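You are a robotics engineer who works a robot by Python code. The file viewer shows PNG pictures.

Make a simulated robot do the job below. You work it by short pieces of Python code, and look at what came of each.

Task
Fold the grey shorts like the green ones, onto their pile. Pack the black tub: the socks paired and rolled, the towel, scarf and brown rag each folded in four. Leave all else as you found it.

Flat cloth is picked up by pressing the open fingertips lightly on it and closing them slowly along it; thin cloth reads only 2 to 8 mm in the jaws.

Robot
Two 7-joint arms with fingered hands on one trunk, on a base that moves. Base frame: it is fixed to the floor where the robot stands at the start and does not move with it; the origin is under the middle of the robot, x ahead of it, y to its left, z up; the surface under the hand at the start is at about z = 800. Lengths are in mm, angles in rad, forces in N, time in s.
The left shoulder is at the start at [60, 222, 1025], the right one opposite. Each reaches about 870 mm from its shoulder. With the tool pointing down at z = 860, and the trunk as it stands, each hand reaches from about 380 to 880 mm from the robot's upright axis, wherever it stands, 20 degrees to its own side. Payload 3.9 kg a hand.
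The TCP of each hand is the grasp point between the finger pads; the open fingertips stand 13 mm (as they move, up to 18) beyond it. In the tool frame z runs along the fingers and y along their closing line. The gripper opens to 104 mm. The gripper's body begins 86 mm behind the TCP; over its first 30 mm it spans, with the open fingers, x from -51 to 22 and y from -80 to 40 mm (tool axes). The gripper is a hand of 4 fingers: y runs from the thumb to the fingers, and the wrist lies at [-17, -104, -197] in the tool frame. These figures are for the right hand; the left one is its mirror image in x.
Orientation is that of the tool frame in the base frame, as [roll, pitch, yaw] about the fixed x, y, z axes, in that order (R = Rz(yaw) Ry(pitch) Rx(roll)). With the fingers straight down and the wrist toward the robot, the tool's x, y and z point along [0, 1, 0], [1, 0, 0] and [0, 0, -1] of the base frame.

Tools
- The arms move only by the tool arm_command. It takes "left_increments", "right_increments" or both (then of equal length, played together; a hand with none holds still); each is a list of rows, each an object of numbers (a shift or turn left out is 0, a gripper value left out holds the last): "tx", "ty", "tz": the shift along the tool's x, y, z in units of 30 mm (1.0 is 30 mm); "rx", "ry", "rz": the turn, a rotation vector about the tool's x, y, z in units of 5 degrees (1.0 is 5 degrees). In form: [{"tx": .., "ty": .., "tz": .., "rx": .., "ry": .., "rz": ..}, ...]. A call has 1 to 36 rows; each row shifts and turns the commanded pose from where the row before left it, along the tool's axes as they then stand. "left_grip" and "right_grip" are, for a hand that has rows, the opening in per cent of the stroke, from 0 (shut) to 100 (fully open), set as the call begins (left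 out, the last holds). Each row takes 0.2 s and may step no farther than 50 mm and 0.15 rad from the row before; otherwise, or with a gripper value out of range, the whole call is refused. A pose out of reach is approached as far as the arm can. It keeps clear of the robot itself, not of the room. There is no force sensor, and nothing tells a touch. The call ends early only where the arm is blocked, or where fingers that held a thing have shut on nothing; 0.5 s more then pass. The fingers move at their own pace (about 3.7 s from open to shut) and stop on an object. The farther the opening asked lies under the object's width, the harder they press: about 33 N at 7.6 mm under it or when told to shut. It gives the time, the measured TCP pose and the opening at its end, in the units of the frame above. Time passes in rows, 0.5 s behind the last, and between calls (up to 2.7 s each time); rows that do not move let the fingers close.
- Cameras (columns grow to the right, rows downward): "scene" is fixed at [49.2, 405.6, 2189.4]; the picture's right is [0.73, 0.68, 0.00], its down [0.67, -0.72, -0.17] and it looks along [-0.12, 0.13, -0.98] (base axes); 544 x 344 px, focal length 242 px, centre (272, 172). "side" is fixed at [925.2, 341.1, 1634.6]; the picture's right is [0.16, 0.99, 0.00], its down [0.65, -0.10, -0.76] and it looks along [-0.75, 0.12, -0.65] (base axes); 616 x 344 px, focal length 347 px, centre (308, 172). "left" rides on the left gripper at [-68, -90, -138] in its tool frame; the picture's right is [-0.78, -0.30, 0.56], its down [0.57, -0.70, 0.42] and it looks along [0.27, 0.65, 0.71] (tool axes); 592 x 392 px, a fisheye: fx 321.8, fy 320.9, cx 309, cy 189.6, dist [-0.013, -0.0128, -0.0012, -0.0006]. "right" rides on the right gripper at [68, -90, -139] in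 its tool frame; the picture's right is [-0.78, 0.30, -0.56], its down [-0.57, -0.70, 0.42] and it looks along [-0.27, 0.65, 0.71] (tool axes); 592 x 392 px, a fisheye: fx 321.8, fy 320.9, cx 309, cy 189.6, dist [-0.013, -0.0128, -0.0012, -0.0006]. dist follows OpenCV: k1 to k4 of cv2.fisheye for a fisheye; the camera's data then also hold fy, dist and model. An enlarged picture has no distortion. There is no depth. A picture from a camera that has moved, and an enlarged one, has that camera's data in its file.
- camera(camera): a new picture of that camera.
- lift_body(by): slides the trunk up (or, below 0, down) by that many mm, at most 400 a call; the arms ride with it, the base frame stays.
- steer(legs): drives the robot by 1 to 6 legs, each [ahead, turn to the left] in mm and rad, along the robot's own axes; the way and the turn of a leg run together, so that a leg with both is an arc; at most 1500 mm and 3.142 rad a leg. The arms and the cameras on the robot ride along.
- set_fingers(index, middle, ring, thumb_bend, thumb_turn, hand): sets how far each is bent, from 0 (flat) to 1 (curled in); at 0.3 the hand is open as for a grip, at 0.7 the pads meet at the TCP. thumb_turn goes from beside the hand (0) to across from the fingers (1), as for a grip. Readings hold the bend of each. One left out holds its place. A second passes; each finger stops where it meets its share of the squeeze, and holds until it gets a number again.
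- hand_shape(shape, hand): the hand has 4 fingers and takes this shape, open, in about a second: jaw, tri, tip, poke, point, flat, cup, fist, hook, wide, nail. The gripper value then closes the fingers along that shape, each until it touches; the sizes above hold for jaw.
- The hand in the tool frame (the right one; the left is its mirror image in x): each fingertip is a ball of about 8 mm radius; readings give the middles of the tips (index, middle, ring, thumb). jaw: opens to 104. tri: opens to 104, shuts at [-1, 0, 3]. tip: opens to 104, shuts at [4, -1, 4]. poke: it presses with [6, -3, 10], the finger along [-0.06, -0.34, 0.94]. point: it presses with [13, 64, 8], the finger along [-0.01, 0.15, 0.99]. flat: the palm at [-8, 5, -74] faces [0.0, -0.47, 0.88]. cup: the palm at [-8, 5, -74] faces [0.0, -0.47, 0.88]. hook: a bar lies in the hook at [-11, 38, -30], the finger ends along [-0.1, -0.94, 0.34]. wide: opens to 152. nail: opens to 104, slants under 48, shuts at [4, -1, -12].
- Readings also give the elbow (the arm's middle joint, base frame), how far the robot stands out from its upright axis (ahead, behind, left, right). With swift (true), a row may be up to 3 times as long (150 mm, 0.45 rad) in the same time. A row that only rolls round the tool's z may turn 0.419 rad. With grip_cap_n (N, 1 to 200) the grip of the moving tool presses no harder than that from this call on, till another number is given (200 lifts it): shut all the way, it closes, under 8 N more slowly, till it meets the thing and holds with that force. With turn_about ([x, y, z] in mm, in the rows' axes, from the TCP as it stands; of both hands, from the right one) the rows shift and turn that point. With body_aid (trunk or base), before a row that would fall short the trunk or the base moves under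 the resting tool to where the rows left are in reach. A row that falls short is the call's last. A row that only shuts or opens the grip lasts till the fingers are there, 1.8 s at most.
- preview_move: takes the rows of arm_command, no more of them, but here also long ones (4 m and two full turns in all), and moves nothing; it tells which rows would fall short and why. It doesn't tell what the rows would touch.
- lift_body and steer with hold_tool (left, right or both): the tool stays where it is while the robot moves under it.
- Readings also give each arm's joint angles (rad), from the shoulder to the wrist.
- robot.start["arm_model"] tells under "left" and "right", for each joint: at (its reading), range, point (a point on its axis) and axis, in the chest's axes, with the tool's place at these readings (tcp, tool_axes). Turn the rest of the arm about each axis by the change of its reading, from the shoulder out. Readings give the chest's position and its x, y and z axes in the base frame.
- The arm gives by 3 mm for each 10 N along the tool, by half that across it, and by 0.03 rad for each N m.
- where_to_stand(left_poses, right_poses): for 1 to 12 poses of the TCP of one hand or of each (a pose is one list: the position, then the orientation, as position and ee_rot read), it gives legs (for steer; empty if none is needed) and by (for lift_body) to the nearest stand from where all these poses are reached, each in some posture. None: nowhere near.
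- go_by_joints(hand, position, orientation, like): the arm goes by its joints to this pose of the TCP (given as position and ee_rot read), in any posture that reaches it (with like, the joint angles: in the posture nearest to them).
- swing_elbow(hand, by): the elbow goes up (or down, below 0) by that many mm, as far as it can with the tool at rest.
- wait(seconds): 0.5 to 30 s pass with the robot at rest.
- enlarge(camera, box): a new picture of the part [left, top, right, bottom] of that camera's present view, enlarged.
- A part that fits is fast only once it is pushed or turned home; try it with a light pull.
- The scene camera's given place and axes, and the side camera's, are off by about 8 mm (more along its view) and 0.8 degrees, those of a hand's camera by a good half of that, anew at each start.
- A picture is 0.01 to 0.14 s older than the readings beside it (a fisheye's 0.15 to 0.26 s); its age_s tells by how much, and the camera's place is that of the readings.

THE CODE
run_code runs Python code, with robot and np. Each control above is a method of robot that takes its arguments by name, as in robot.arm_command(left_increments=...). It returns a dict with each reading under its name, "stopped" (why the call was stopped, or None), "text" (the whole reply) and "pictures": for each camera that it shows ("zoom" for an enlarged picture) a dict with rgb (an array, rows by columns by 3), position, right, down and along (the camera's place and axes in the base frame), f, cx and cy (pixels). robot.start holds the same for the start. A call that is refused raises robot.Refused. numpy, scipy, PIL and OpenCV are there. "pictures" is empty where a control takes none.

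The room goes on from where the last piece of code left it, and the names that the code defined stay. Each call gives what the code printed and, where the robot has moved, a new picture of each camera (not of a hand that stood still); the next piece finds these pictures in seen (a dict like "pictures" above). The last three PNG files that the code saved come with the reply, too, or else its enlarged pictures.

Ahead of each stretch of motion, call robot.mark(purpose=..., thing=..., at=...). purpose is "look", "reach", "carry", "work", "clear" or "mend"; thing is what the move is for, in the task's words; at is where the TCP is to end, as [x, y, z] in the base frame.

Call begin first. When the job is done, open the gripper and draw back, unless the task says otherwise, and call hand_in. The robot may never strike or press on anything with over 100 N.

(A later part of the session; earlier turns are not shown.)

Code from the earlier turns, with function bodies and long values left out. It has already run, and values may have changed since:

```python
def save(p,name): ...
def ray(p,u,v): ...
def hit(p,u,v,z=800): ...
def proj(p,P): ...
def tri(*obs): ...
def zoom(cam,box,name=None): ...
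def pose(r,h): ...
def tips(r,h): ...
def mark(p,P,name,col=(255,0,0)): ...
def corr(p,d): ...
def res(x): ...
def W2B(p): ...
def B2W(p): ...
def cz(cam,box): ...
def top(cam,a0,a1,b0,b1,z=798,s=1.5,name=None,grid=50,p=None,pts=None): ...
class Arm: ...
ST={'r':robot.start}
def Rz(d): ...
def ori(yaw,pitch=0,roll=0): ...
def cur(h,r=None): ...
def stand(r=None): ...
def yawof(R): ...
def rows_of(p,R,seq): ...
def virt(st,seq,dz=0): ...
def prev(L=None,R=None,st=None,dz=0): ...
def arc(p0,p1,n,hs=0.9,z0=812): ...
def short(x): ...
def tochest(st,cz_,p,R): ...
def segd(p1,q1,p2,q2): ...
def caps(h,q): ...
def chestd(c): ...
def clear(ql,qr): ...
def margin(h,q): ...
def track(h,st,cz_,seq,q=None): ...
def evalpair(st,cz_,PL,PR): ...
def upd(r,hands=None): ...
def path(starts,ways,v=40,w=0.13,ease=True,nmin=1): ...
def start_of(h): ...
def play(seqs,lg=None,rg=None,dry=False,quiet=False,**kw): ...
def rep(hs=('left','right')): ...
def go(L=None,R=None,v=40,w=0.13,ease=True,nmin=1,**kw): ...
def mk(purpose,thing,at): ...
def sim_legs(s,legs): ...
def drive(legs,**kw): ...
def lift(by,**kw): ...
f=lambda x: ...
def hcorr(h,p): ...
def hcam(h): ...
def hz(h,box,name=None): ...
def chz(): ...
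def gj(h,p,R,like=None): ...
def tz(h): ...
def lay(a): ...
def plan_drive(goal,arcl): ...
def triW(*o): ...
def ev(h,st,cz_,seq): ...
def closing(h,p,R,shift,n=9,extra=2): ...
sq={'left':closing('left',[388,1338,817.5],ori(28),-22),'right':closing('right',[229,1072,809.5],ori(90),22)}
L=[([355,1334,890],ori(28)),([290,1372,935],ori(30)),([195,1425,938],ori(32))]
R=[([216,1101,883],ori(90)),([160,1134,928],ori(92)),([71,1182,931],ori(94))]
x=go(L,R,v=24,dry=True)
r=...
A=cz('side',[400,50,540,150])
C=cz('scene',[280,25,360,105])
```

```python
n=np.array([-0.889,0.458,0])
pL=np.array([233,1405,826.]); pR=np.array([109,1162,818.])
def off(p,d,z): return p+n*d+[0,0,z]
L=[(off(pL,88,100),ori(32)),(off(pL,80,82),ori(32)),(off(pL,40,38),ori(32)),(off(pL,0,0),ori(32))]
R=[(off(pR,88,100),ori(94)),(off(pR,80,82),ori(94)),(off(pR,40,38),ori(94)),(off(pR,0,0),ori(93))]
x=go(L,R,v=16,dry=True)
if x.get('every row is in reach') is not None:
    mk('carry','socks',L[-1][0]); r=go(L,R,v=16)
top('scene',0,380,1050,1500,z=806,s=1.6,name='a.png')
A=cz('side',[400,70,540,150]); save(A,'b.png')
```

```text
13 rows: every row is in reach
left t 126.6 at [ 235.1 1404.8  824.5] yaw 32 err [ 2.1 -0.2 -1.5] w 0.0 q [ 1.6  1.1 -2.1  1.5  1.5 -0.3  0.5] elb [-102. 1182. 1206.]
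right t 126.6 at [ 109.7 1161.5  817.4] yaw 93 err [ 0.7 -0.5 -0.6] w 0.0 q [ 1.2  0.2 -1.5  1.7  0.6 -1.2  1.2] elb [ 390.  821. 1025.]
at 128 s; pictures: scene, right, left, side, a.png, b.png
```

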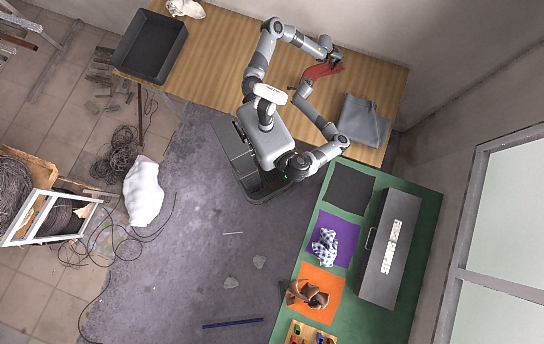

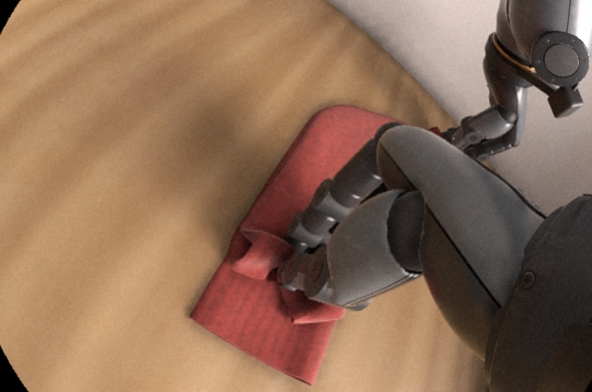

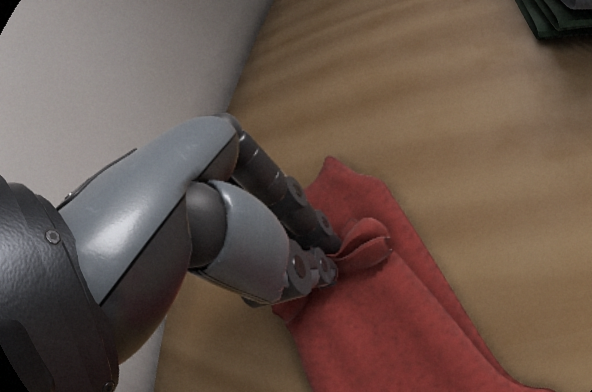

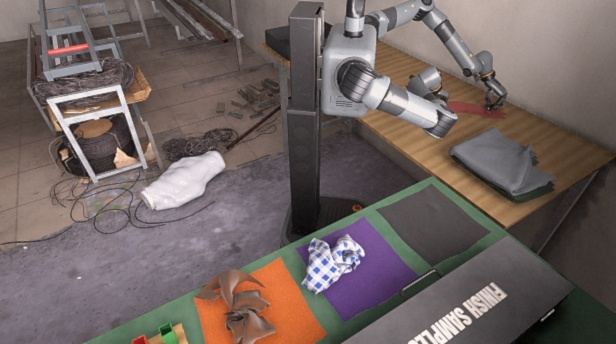

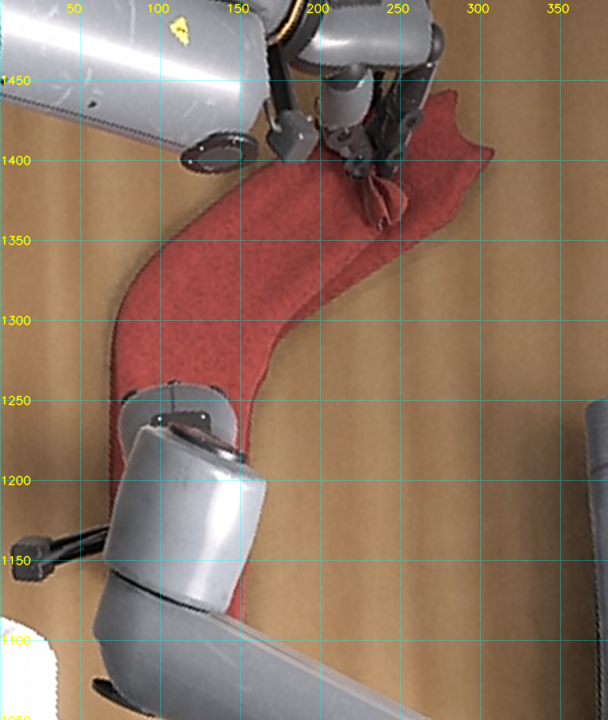

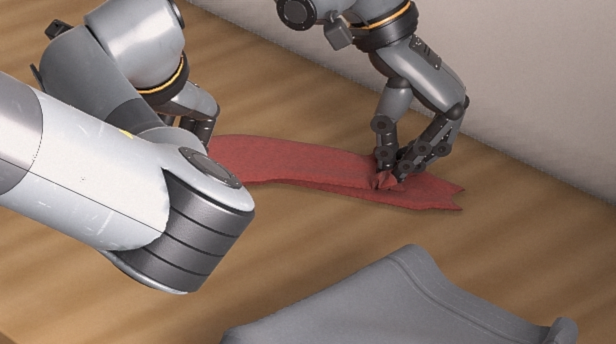

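```python
qL=np.array([239,1396,823.]); qR=np.array([109,1162,815.])
s0=path({h:start_of(h) for h in('left','right')},{'left':[(qL,ori(32))],'right':[(qR,ori(92))]},v=8)
play(s0,quiet=True)
sq={'left':closing('left',qL,ori(32),27,n=10,extra=1),'right':closing('right',qR,ori(92),-27,n=10,extra=1)}
mk('work','socks',sq['left'][-1][0])
r=play(sq,lg=56,rg=56)
hz('right',[180,150,420,392],'a.png'); hz('left',[240,130,480,380],'b.png');
```

```text
left t 132.8 at [ 263.6 1409.9  822.6] yaw 32 err [ 1.7 -0.4 -0.4] w 17.6 q [ 1.6  1.1 -2.1  1.4  1.6 -0.3  0.5] elb [ -77. 1184. 1194.]
right t 132.8 at [ 110.9 1134.5  815.3] yaw 92 err [ 0.9 -0.5  0.3] w 56.9 q [ 1.1  0.3 -1.5  1.8  0.5 -1.2  1.2] elb [ 402.  807. 1017.]
at 133 s; pictures: scene, right, left, side, a.png, b.png
```

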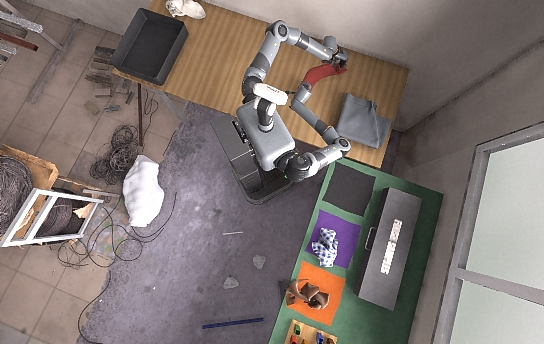

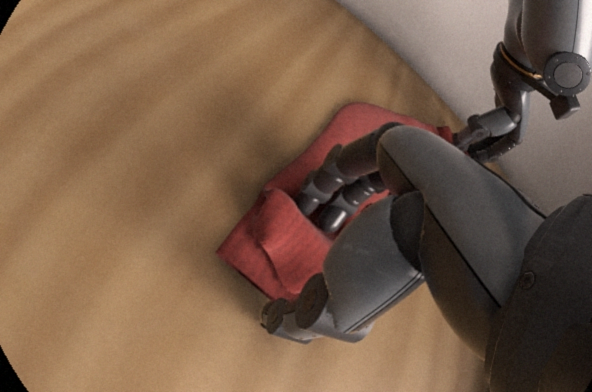

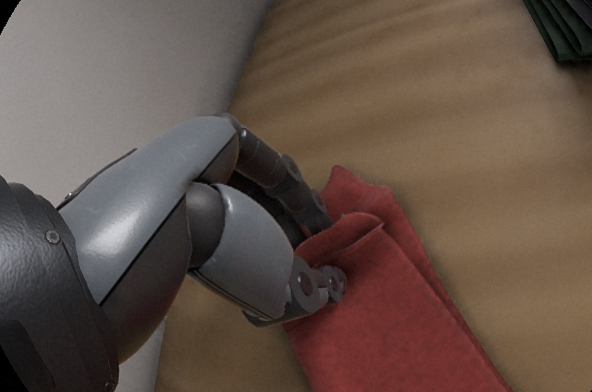

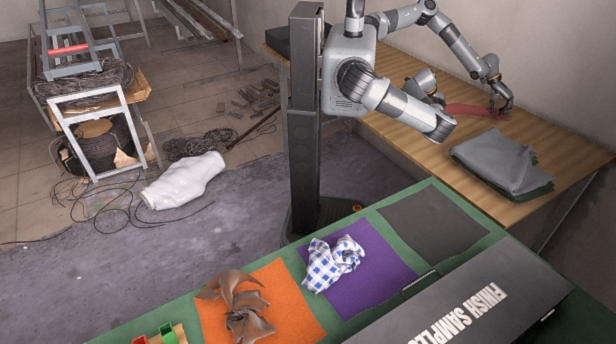

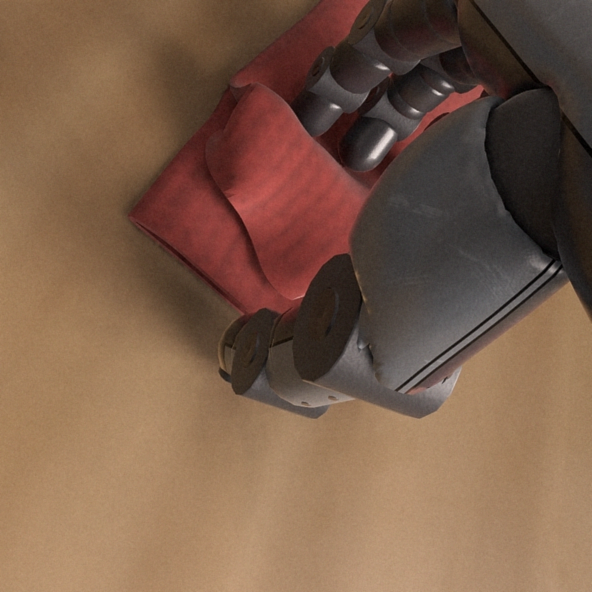

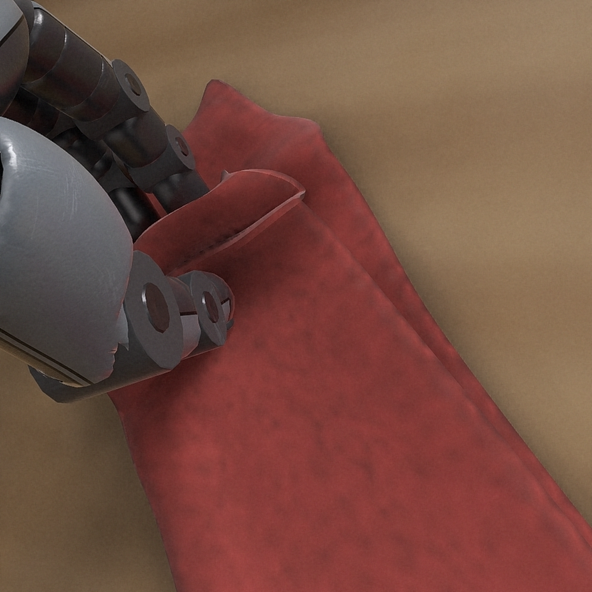

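```python
print(ST['r']['text'])
zoom('side',[460,85,530,130],'a.png')
top('scene',0,380,1050,1500,z=806,s=1.6,name='b.png');
```

```text
t: 132.8
left_position: [-288.7, 1405.0, 822.6]
left_ee_rot: [3.14, 0.006, 2.513]
left_grip_width: 17.6
left_shape: jaw
left_bend: [0.65, 0.63, 0.67, 0.63, 1.0]
left_fingertips: [[-8.3, 15.0, 4.2], [10.7, 18.4, 3.9], [29.6, 11.9, 0.4], [0.2, -17.6, 3.3]]
left_joint angles: [1.578, 1.058, -2.053, 1.417, 1.609, -0.316, 0.478]
left_elbow: [-519.0, 1067.2, 1194.0]
right_position: [-326.0, 1092.3, 815.3]
right_ee_rot: [3.136, -0.003, -2.716]
right_grip_width: 56.9
right_shape: jaw
right_bend: [0.48, 0.48, 0.48, 0.48, 1.0]
right_fingertips: [[10.2, 36.6, 3.4], [-11.0, 36.3, 4.6], [-33.9, 36.5, 0.2], [-0.2, -37.9, 3.1]]
right_joint angles: [1.129, 0.264, -1.482, 1.848, 0.492, -1.203, 1.203]
right_elbow: [67.1, 899.1, 1017.2]
left joints allow a turn about the tool's z of: [0.0, 0.0]
right joints allow a turn about the tool's z of: [1.571, -2.269]
trunk travel left (down, up): [-585.0, 355.0]
robot x, y, heading: [-250.6, 636.0, 1.241]
stands out: [770.0, 240.0, 470.0, 300.0]
chest position: [-251.3, 637.5, 1133.2]
chest axes: [[0.3242, 0.946, 0.0003], [-0.946, 0.3242, 0.0001], [0.0, -0.0004, 1.0]]
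at 133 s; pictures: a.png, b.png
```

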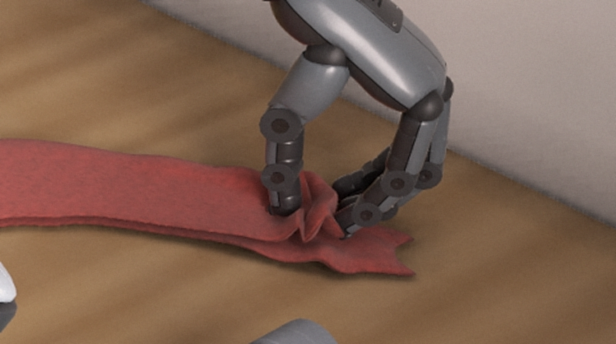

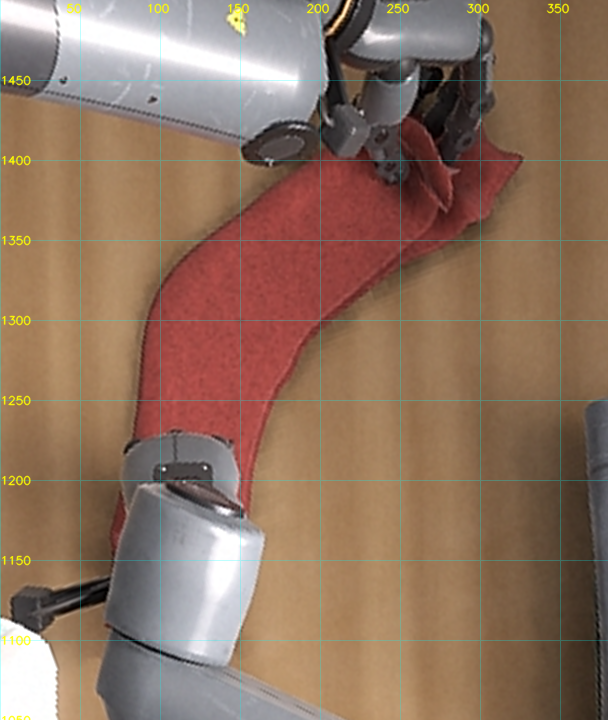

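```python
y=ori(32)[:,1]; p0=start_of('left')[0]; p1=p0+y*9+[1,-2,0]
L=[(p0+[0,0,7],ori(32)),(p1+[0,0,8],ori(32)),(p1+[0,0,7],ori(32))]
R=[([112,1130,870],ori(92)),([220,1070,940],ori(100)),([320,1030,950],ori(110))]
x=go(L,R,v=30,dry=True)
if x.get('every row is in reach') is not None:
    mk('reach','socks',L[-1][0]); r=go(L,R,v=30,lg=58,rg=58)
hz('left',[240,130,480,380],'a.png');zoom('side',[460,85,530,130],'b.png');
```

```text
12 rows: every row is in reach
left t 135.6 at [ 272.8 1413.   827.9] yaw 32 err [ 2.3 -0.1 -2.1] w 61.2 q [ 1.6  1.  -2.   1.4  1.6 -0.3  0.4] elb [ -72. 1183. 1191.]
right t 135.6 at [ 321.5 1029.2  949.1] yaw 110 err [ 1.5 -0.8 -0.9] w 59.7 q [ 1.   1.1 -1.   2.3  1.2 -1.1  0.4] elb [ 520.  620. 1105.]
at 136 s; pictures: scene, right, left, side, a.png, b.png
```

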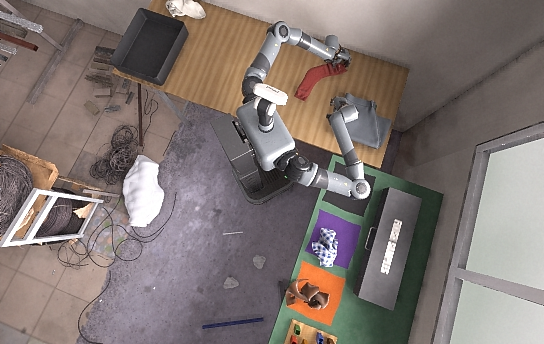

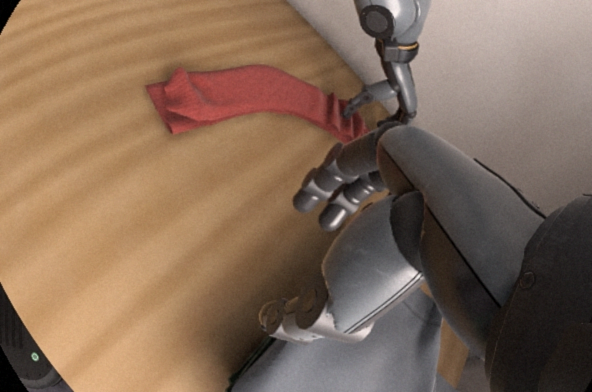

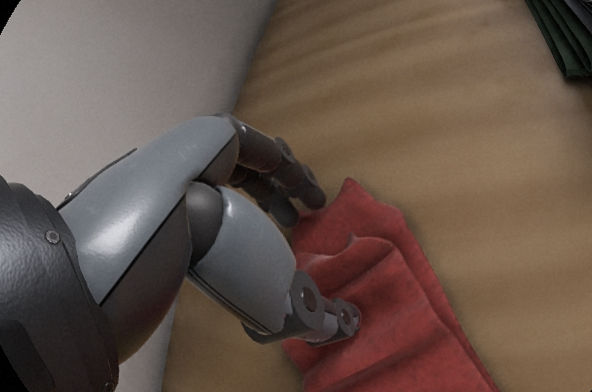

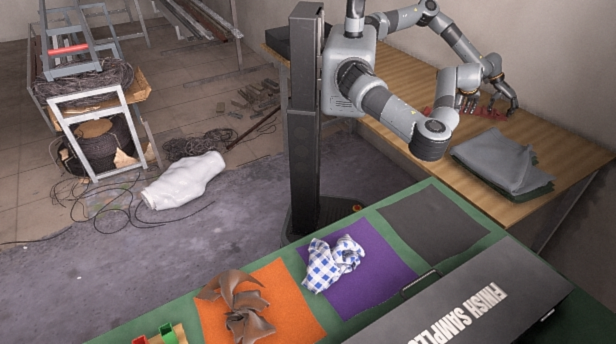

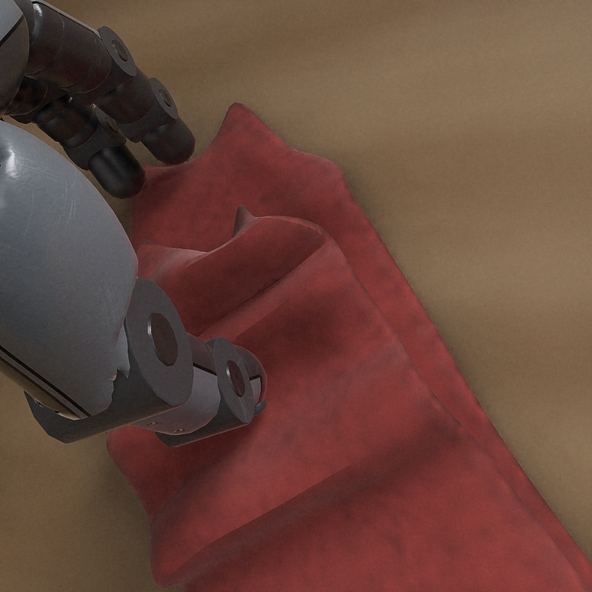

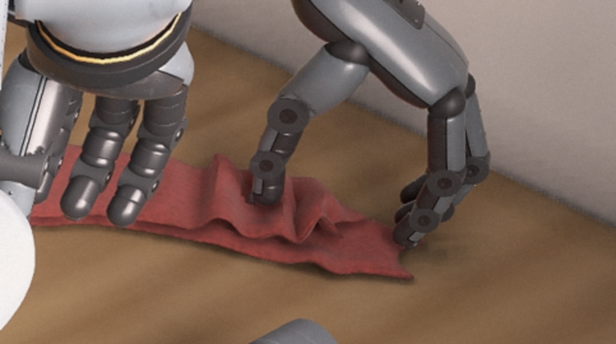

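```python
p=start_of('left')[0].copy(); p[2]=818.5
play(path({'left':start_of('left')},{'left':[(p,ori(32))]},v=8),quiet=True)
sq={'left':closing('left',p,ori(32),-12,n=11,extra=2)}
mk('work','socks',sq['left'][-1][0])
r=play(sq,lg=0); print(r['left_fingertips'])
hz('left',[240,130,480,380],'a.png');zoom('side',[460,85,530,130],'b.png');
```

```text
left t 139.6 at [ 262.8 1405.9  820.6] yaw 32 err [ 2.4 -0.8  2.1] w 0.0 q [ 1.6  1.1 -2.1  1.4  1.6 -0.3  0.5] elb [ -77. 1183. 1196.]
[[-7.7, -0.1, 2.7], [10.4, 1.5, 2.0], [29.0, 0.8, 0.1], [1.1, -16.7, 1.8]]
at 140 s; pictures: scene, left, side, a.png, b.png
```

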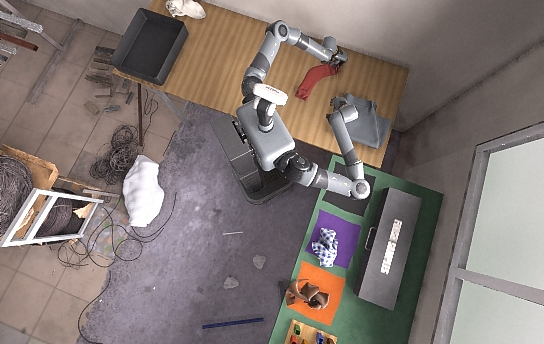

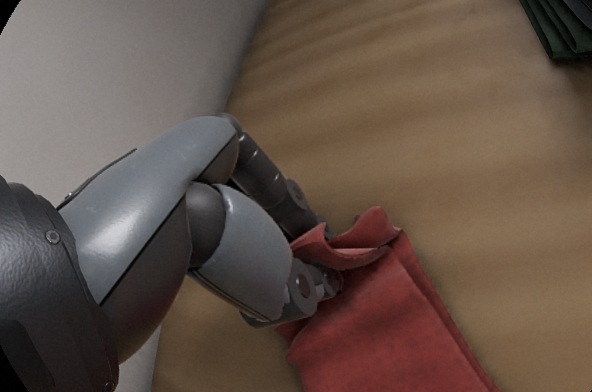

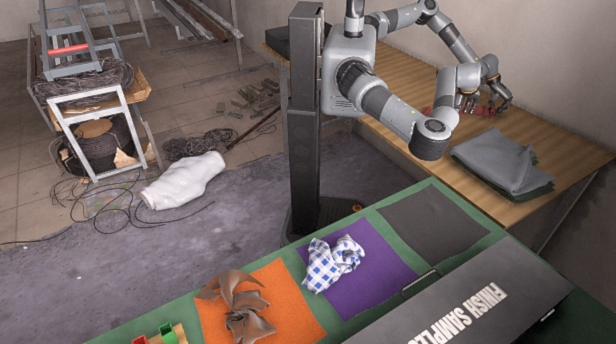

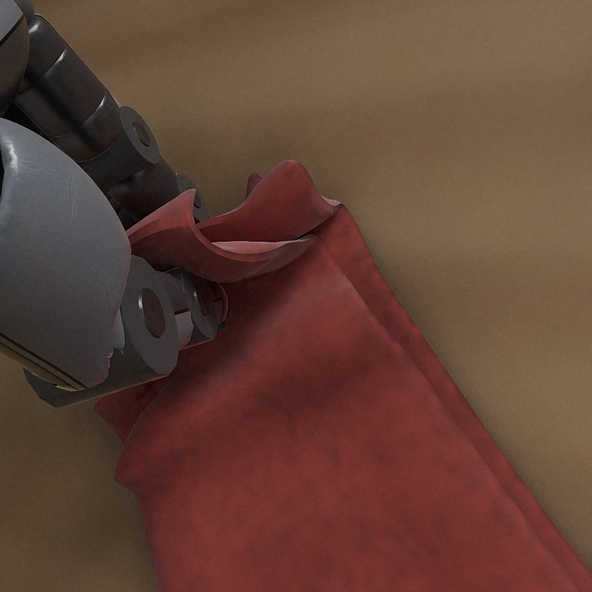

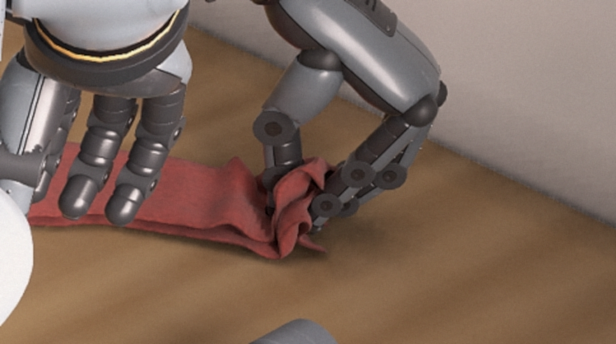

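```python
p=start_of('left')[0].copy(); f=-ori(34)[:,1]   # rolling direction
def at(d,z): q=p+f*d; q[2]=z; return q
L=[(at(6,842),ori(33,10)),(at(28,854),ori(34,26)),(at(50,841),ori(34,42))]
x=go(L,v=10,w=0.09,dry=True)
if x.get('every row is in reach') is not None:
    mk('work','socks',L[-1][0]); r=go(L,v=10,w=0.09)
hz('left',[240,130,480,380],'a.png');zoom('side',[450,85,520,130],'b.png');hz('right',[280,50,400,150],'c.png');
```

```text
10 rows: every row is in reach
left t 142.6 at [ 220.2 1378.7  838.9] yaw 34 err [ 1.3 -0.  -2.1] w 0.0 q [ 0.1  0.9 -0.4  1.6 -0.5 -0.   1.4] elb [-236. 1067.  940.]
at 143 s; pictures: scene, left, side, a.png, b.png, c.png
```

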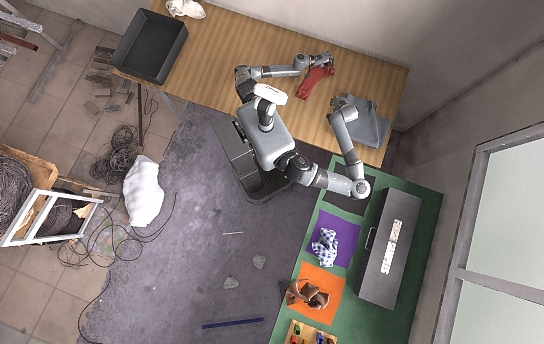

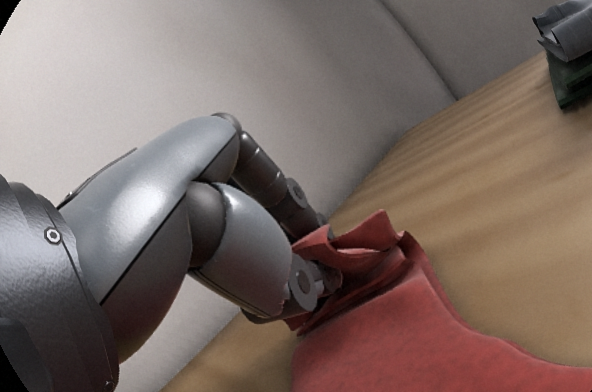

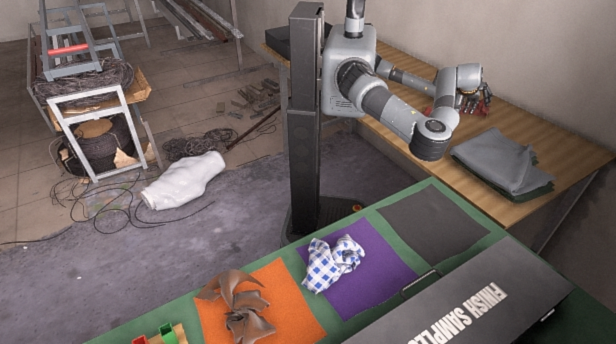

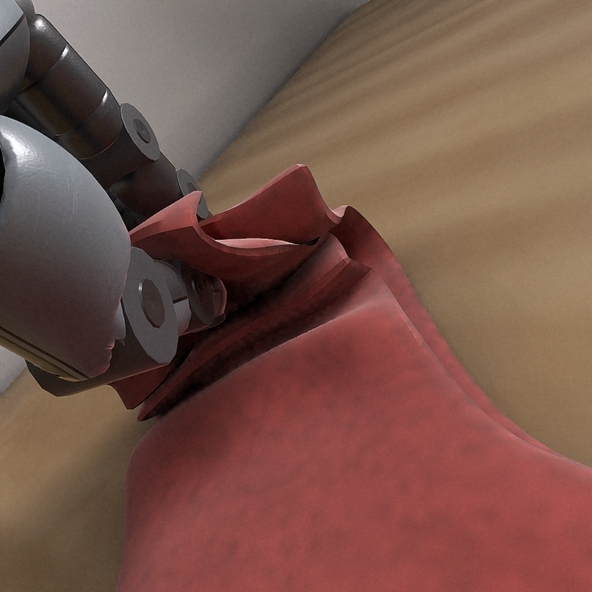

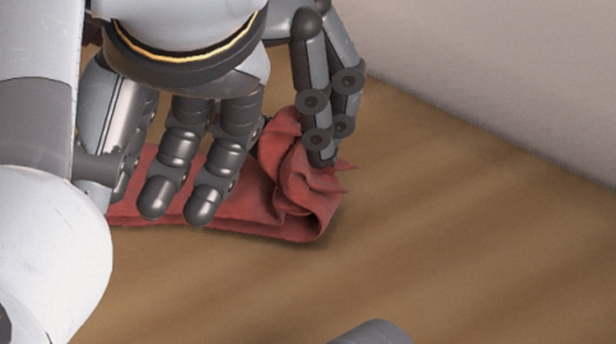

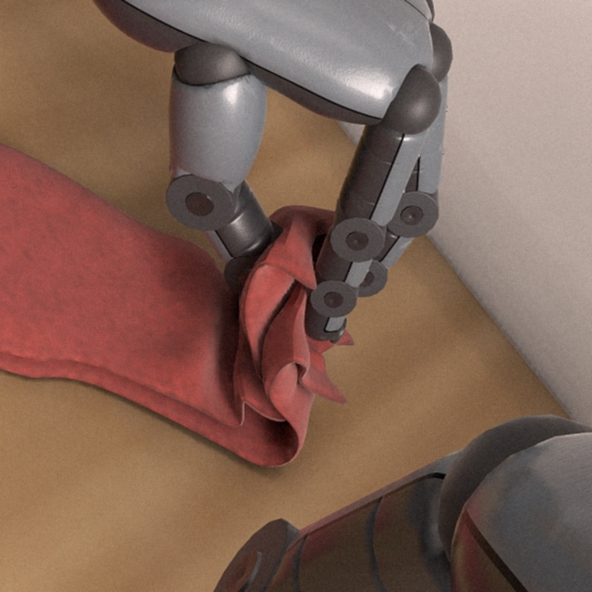

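```python
L1=[(at(64,838),ori(34,40))]
play(path({'left':start_of('left')},{'left':L1},v=8),quiet=True)
L=[(at(78,841),ori(35,30)),(at(96,840),ori(36,20)),(at(118,838),ori(37,14))]
x=go(L,v=8,w=0.07,dry=True)
if x.get('every row is in reach') is not None:
    mk('work','socks',L[-1][0]); r=go(L,v=8,w=0.07,lg=45); print(r['left_fingertips'])
zoom('side',[445,85,515,130],'b.png');hz('right',[260,50,380,150],'c.png');
```

```text
9 rows: every row is in reach
left t 145.8 at [ 164.1 1340.4  836.1] yaw 37 err [ 1.6 -0.4 -1.9] w 46.4 q [ 0.7  1.6 -1.3  2.   0.3 -0.4  1.4] elb [-260. 1139. 1142.]
[[-10.3, 32.7, 3.7], [11.2, 30.8, 4.3], [31.7, 31.5, -0.4], [0.9, -31.9, 2.7]]
at 146 s; pictures: scene, left, side, b.png, c.png
```

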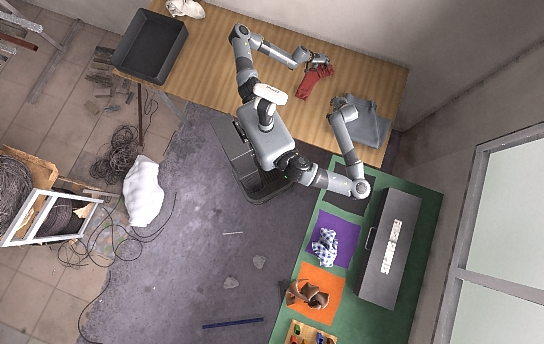

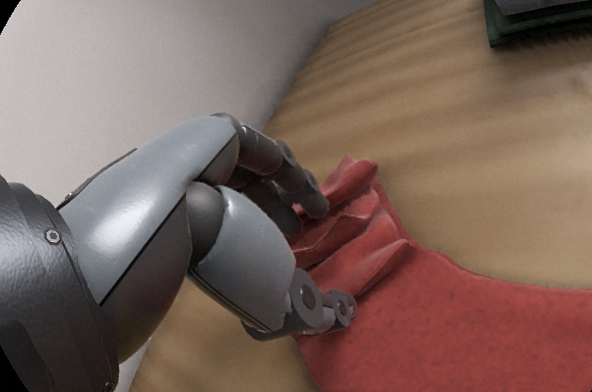

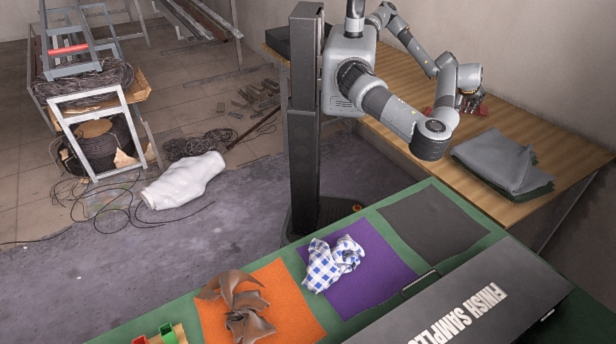

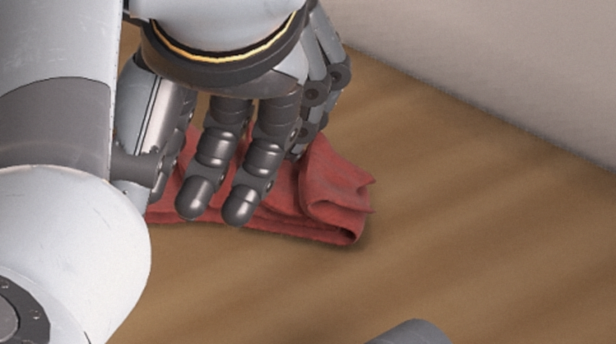

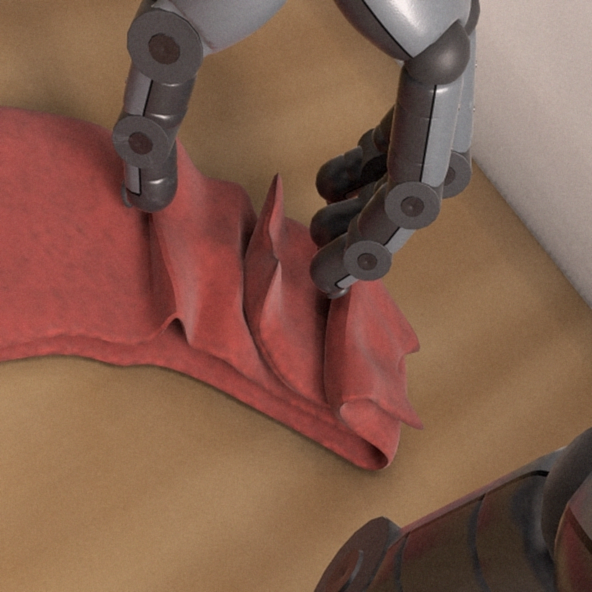

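```python
L=[(at(112,862),ori(37,10)),(at(85,880),ori(37,0)),(at(62,872),ori(37,-8))]
x=go(L,v=18,dry=True)
if x.get('every row is in reach') is not None:
    mk('reach','socks',L[-1][0]); r=go(L,v=18,lg=72)
top(None,100,350,1230,1480,z=812,s=2.4,name='a.png',p=hcam('left'),grid=25)
top('scene',50,350,1180,1480,z=812,s=2.2,name='b.png',grid=25);hz('right',[260,50,380,150],'c.png');
```

```text
6 rows: every row is in reach
left t 148.1 at [ 209.8 1372.2  870.1] yaw 37 err [ 0.9  0.2 -1.9] w 73.7 q [ 1.3  1.3 -1.5  1.7  1.4 -0.8  0.6] elb [-163. 1179. 1168.]
at 148 s; pictures: scene, left, side, a.png, b.png, c.png
```

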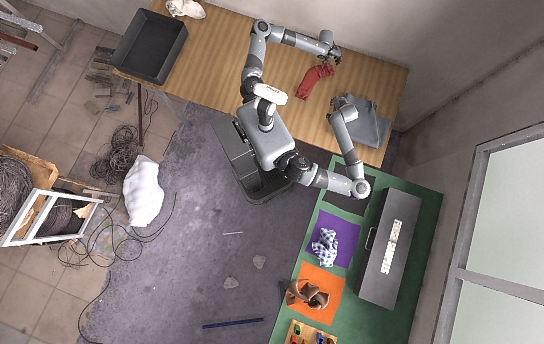

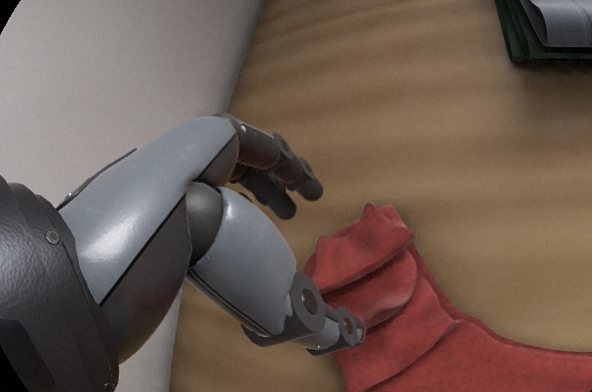

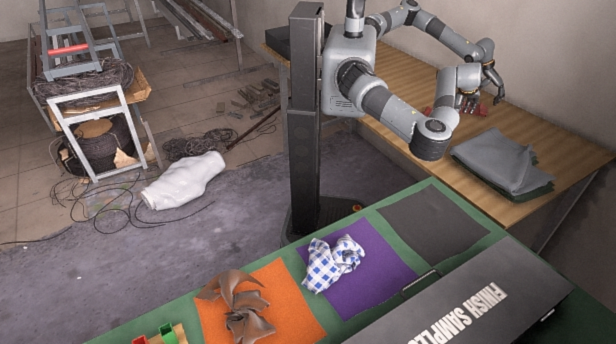

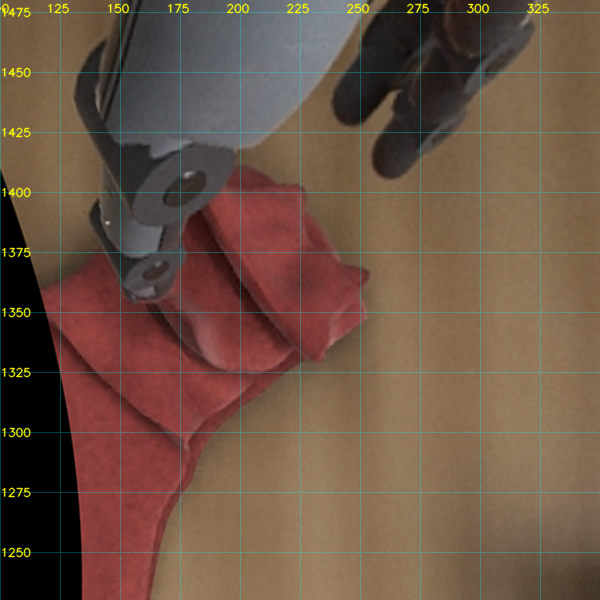

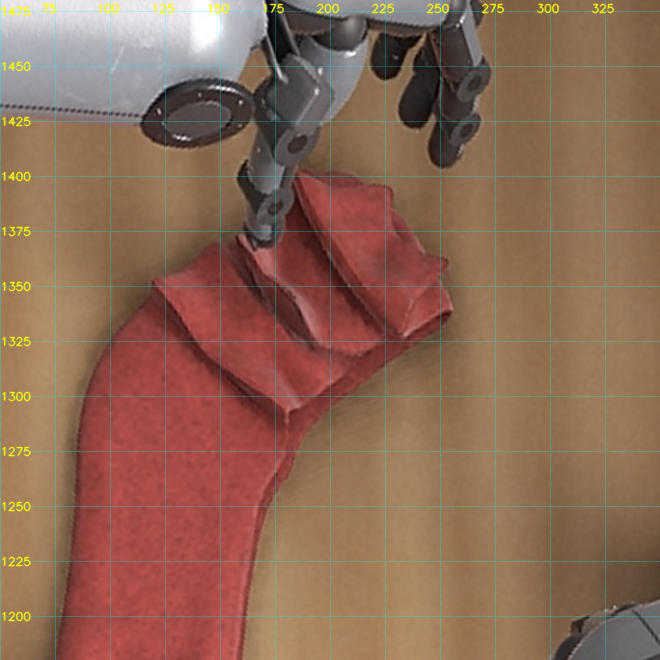

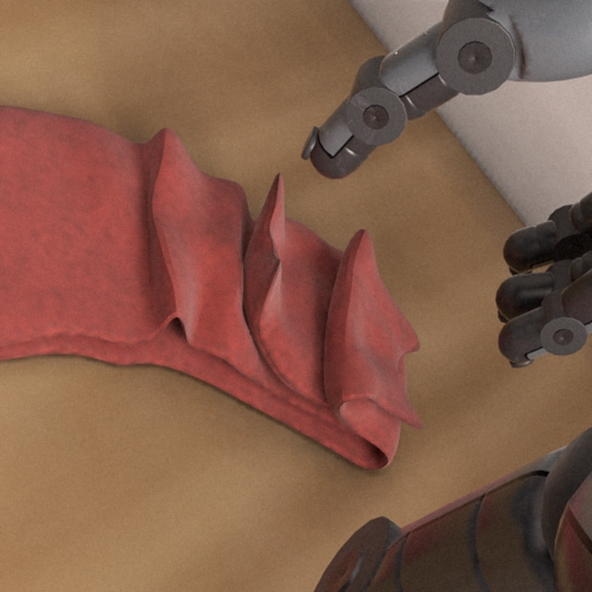

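```python
def D(a): return np.array([np.cos(np.radians(a)),np.sin(np.radians(a)),0])
def slide(p,R,vec,n,extra=2): return [(np.array(p,float)+vec*min(1,(i+1)/n),R) for i in range(n+extra)]
p=np.array([225,1369,821.5])
L=[(p+[0,0,28],ori(37,-10)),(p,ori(37,-10))]
x=go(L,v=12,nmin=7,dry=True)
if x.get('every row is in reach') is not None:
    mk('reach','socks',p); r=go(L,v=12,nmin=7,lg=35)
hz('right',[260,50,380,150],'c.png');
```

```text
7 rows: every row is in reach
left t 149.7 at [ 226.3 1369.4  821.2] yaw 37 err [ 1.3  0.4 -0.3] w 35.1 q [ 1.2  1.2 -1.5  1.6  1.3 -0.8  0.6] elb [-134. 1186. 1147.]
at 150 s; pictures: scene, left, side, c.png
```

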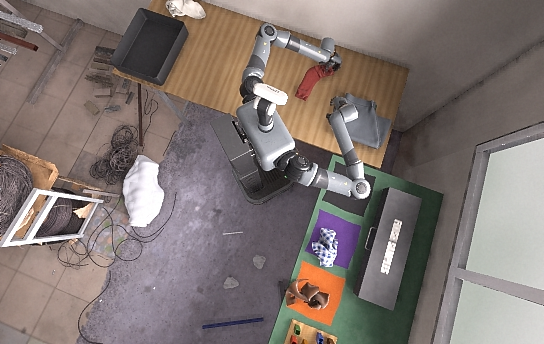

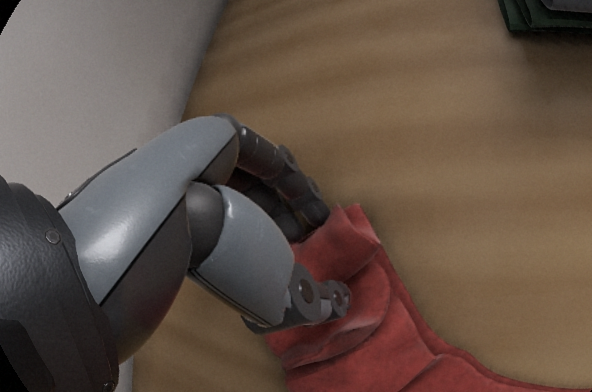

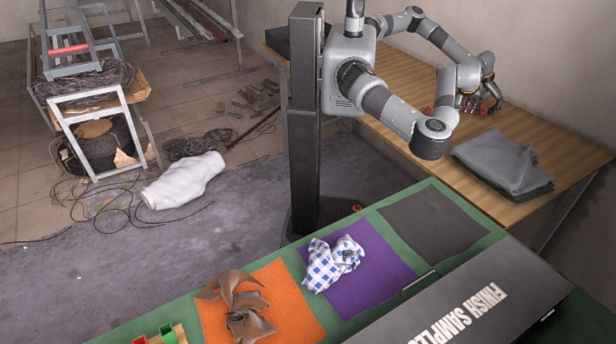

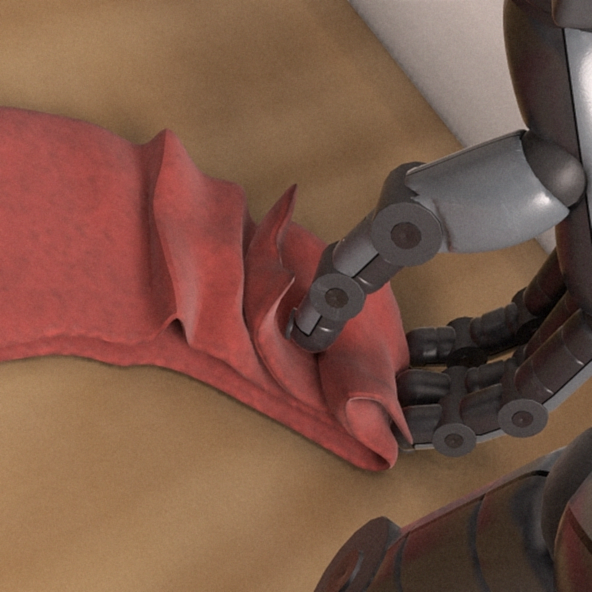

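```python
p=np.array([225,1369,820.])
sq={'left':slide(p,ori(37,-10),-D(37)*15,7,2)}
mk('work','socks',sq['left'][-1][0])
r=play(sq,lg=0,grip_cap_n=10); print(r['left_fingertips'])
hz('right',[260,50,380,150],'c.png');
```

```text
left t 152.0 at [ 214.8 1359.6  819.5] yaw 37 err [ 1.7 -0.3 -0.5] w 0.0 q [ 1.2  1.2 -1.5  1.7  1.3 -0.8  0.6] elb [-148. 1184. 1149.]
[[-7.5, 7.3, 5.1], [11.4, 7.0, 4.8], [30.3, 0.9, 0.0], [0.9, -14.0, 3.6]]
at 152 s; pictures: scene, left, side, c.png
```

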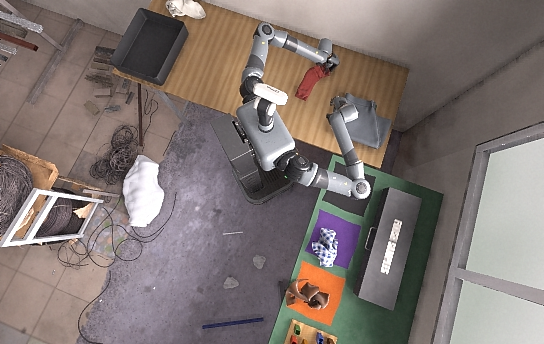

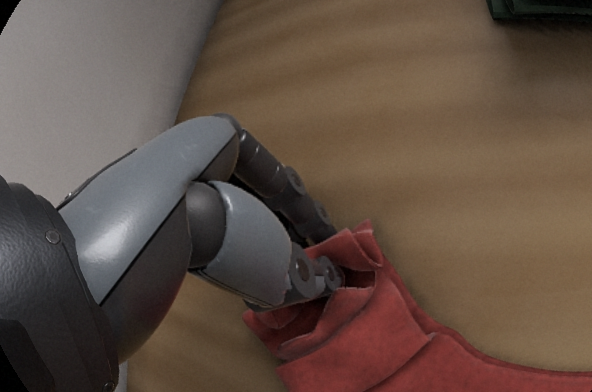

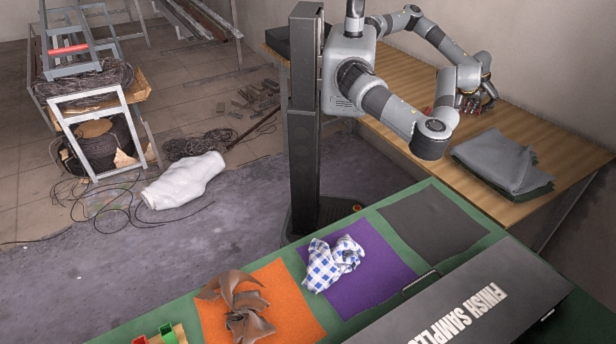

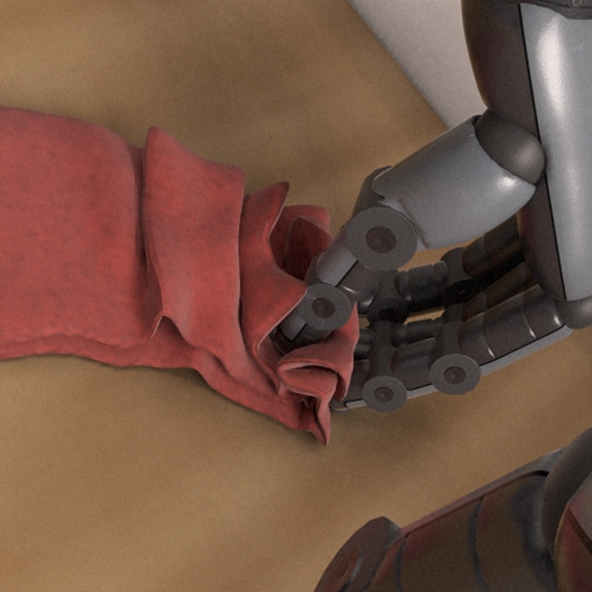

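```python
p=start_of('left')[0].copy()
L=[(p-D(37)*14+[0,0,28],ori(40,2)),(p-D(39)*46+[0,0,50],ori(46,18))]
x=go(L,v=10,w=0.09,dry=True)
if x.get('every row is in reach') is not None:
    mk('work','socks',L[-1][0]); r=go(L,v=10,w=0.09)
hz('right',[240,30,380,150],'c.png');hz('left',[240,170,460,392],'a.png');
```

```text
9 rows: every row is in reach
left t 154.2 at [ 178.2 1330.9  868.5] yaw 46 err [ 0.9 -0.1 -1.5] w 0.0 q [ 0.8  1.6 -1.3  2.1  0.1 -0.6  1.6] elb [-258. 1140. 1149.]
at 154 s; pictures: scene, left, side, c.png, a.png
```

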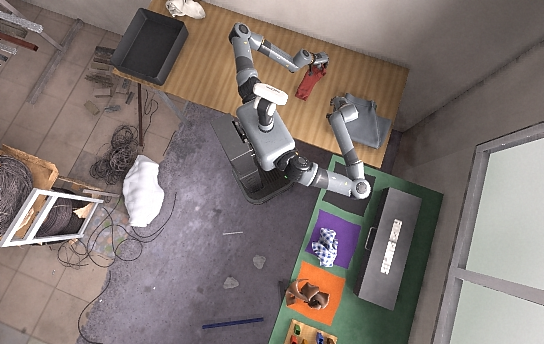

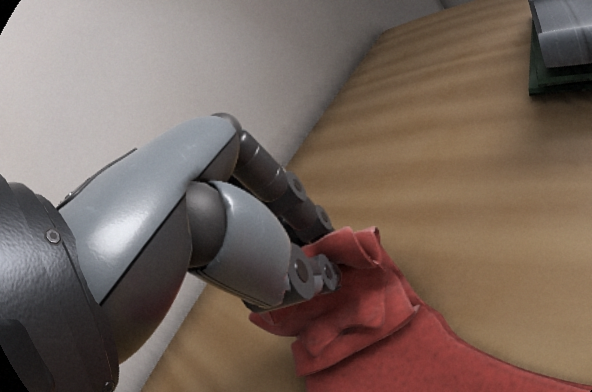

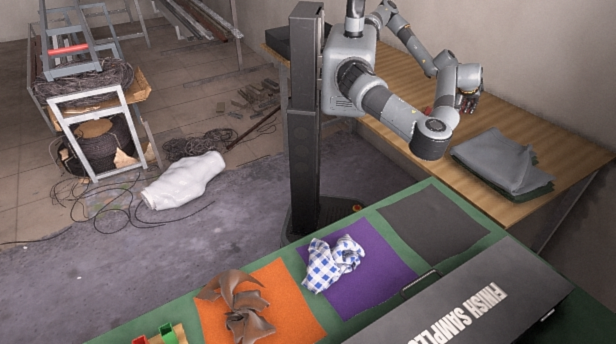

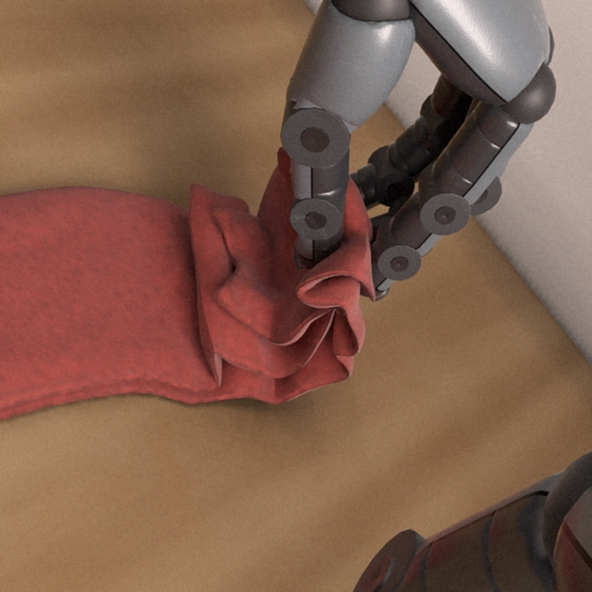

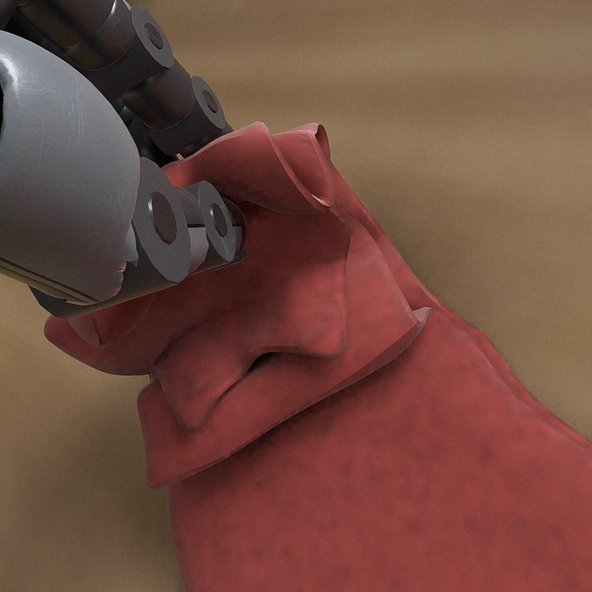

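```python
L=[([160,1313,868],ori(52,28)),([146,1296,850],ori(57,38))]
x=go(L,v=9,w=0.09,dry=True)
if x.get('every row is in reach') is not None:
    mk('work','socks',L[-1][0]); r=go(L,v=9,w=0.09)
hz('right',[220,30,360,150],'c.png');hz('left',[240,170,460,392],'a.png');
```

```text
8 rows: every row is in reach
left t 156.5 at [ 146.1 1295.4  847.7] yaw 57 err [ 0.1 -0.6 -2.3] w 0.0 q [ 0.5  1.5 -1.3  2.1 -0.6 -1.   2.2] elb [-277. 1125. 1109.]
at 156 s; pictures: scene, left, side, c.png, a.png
```

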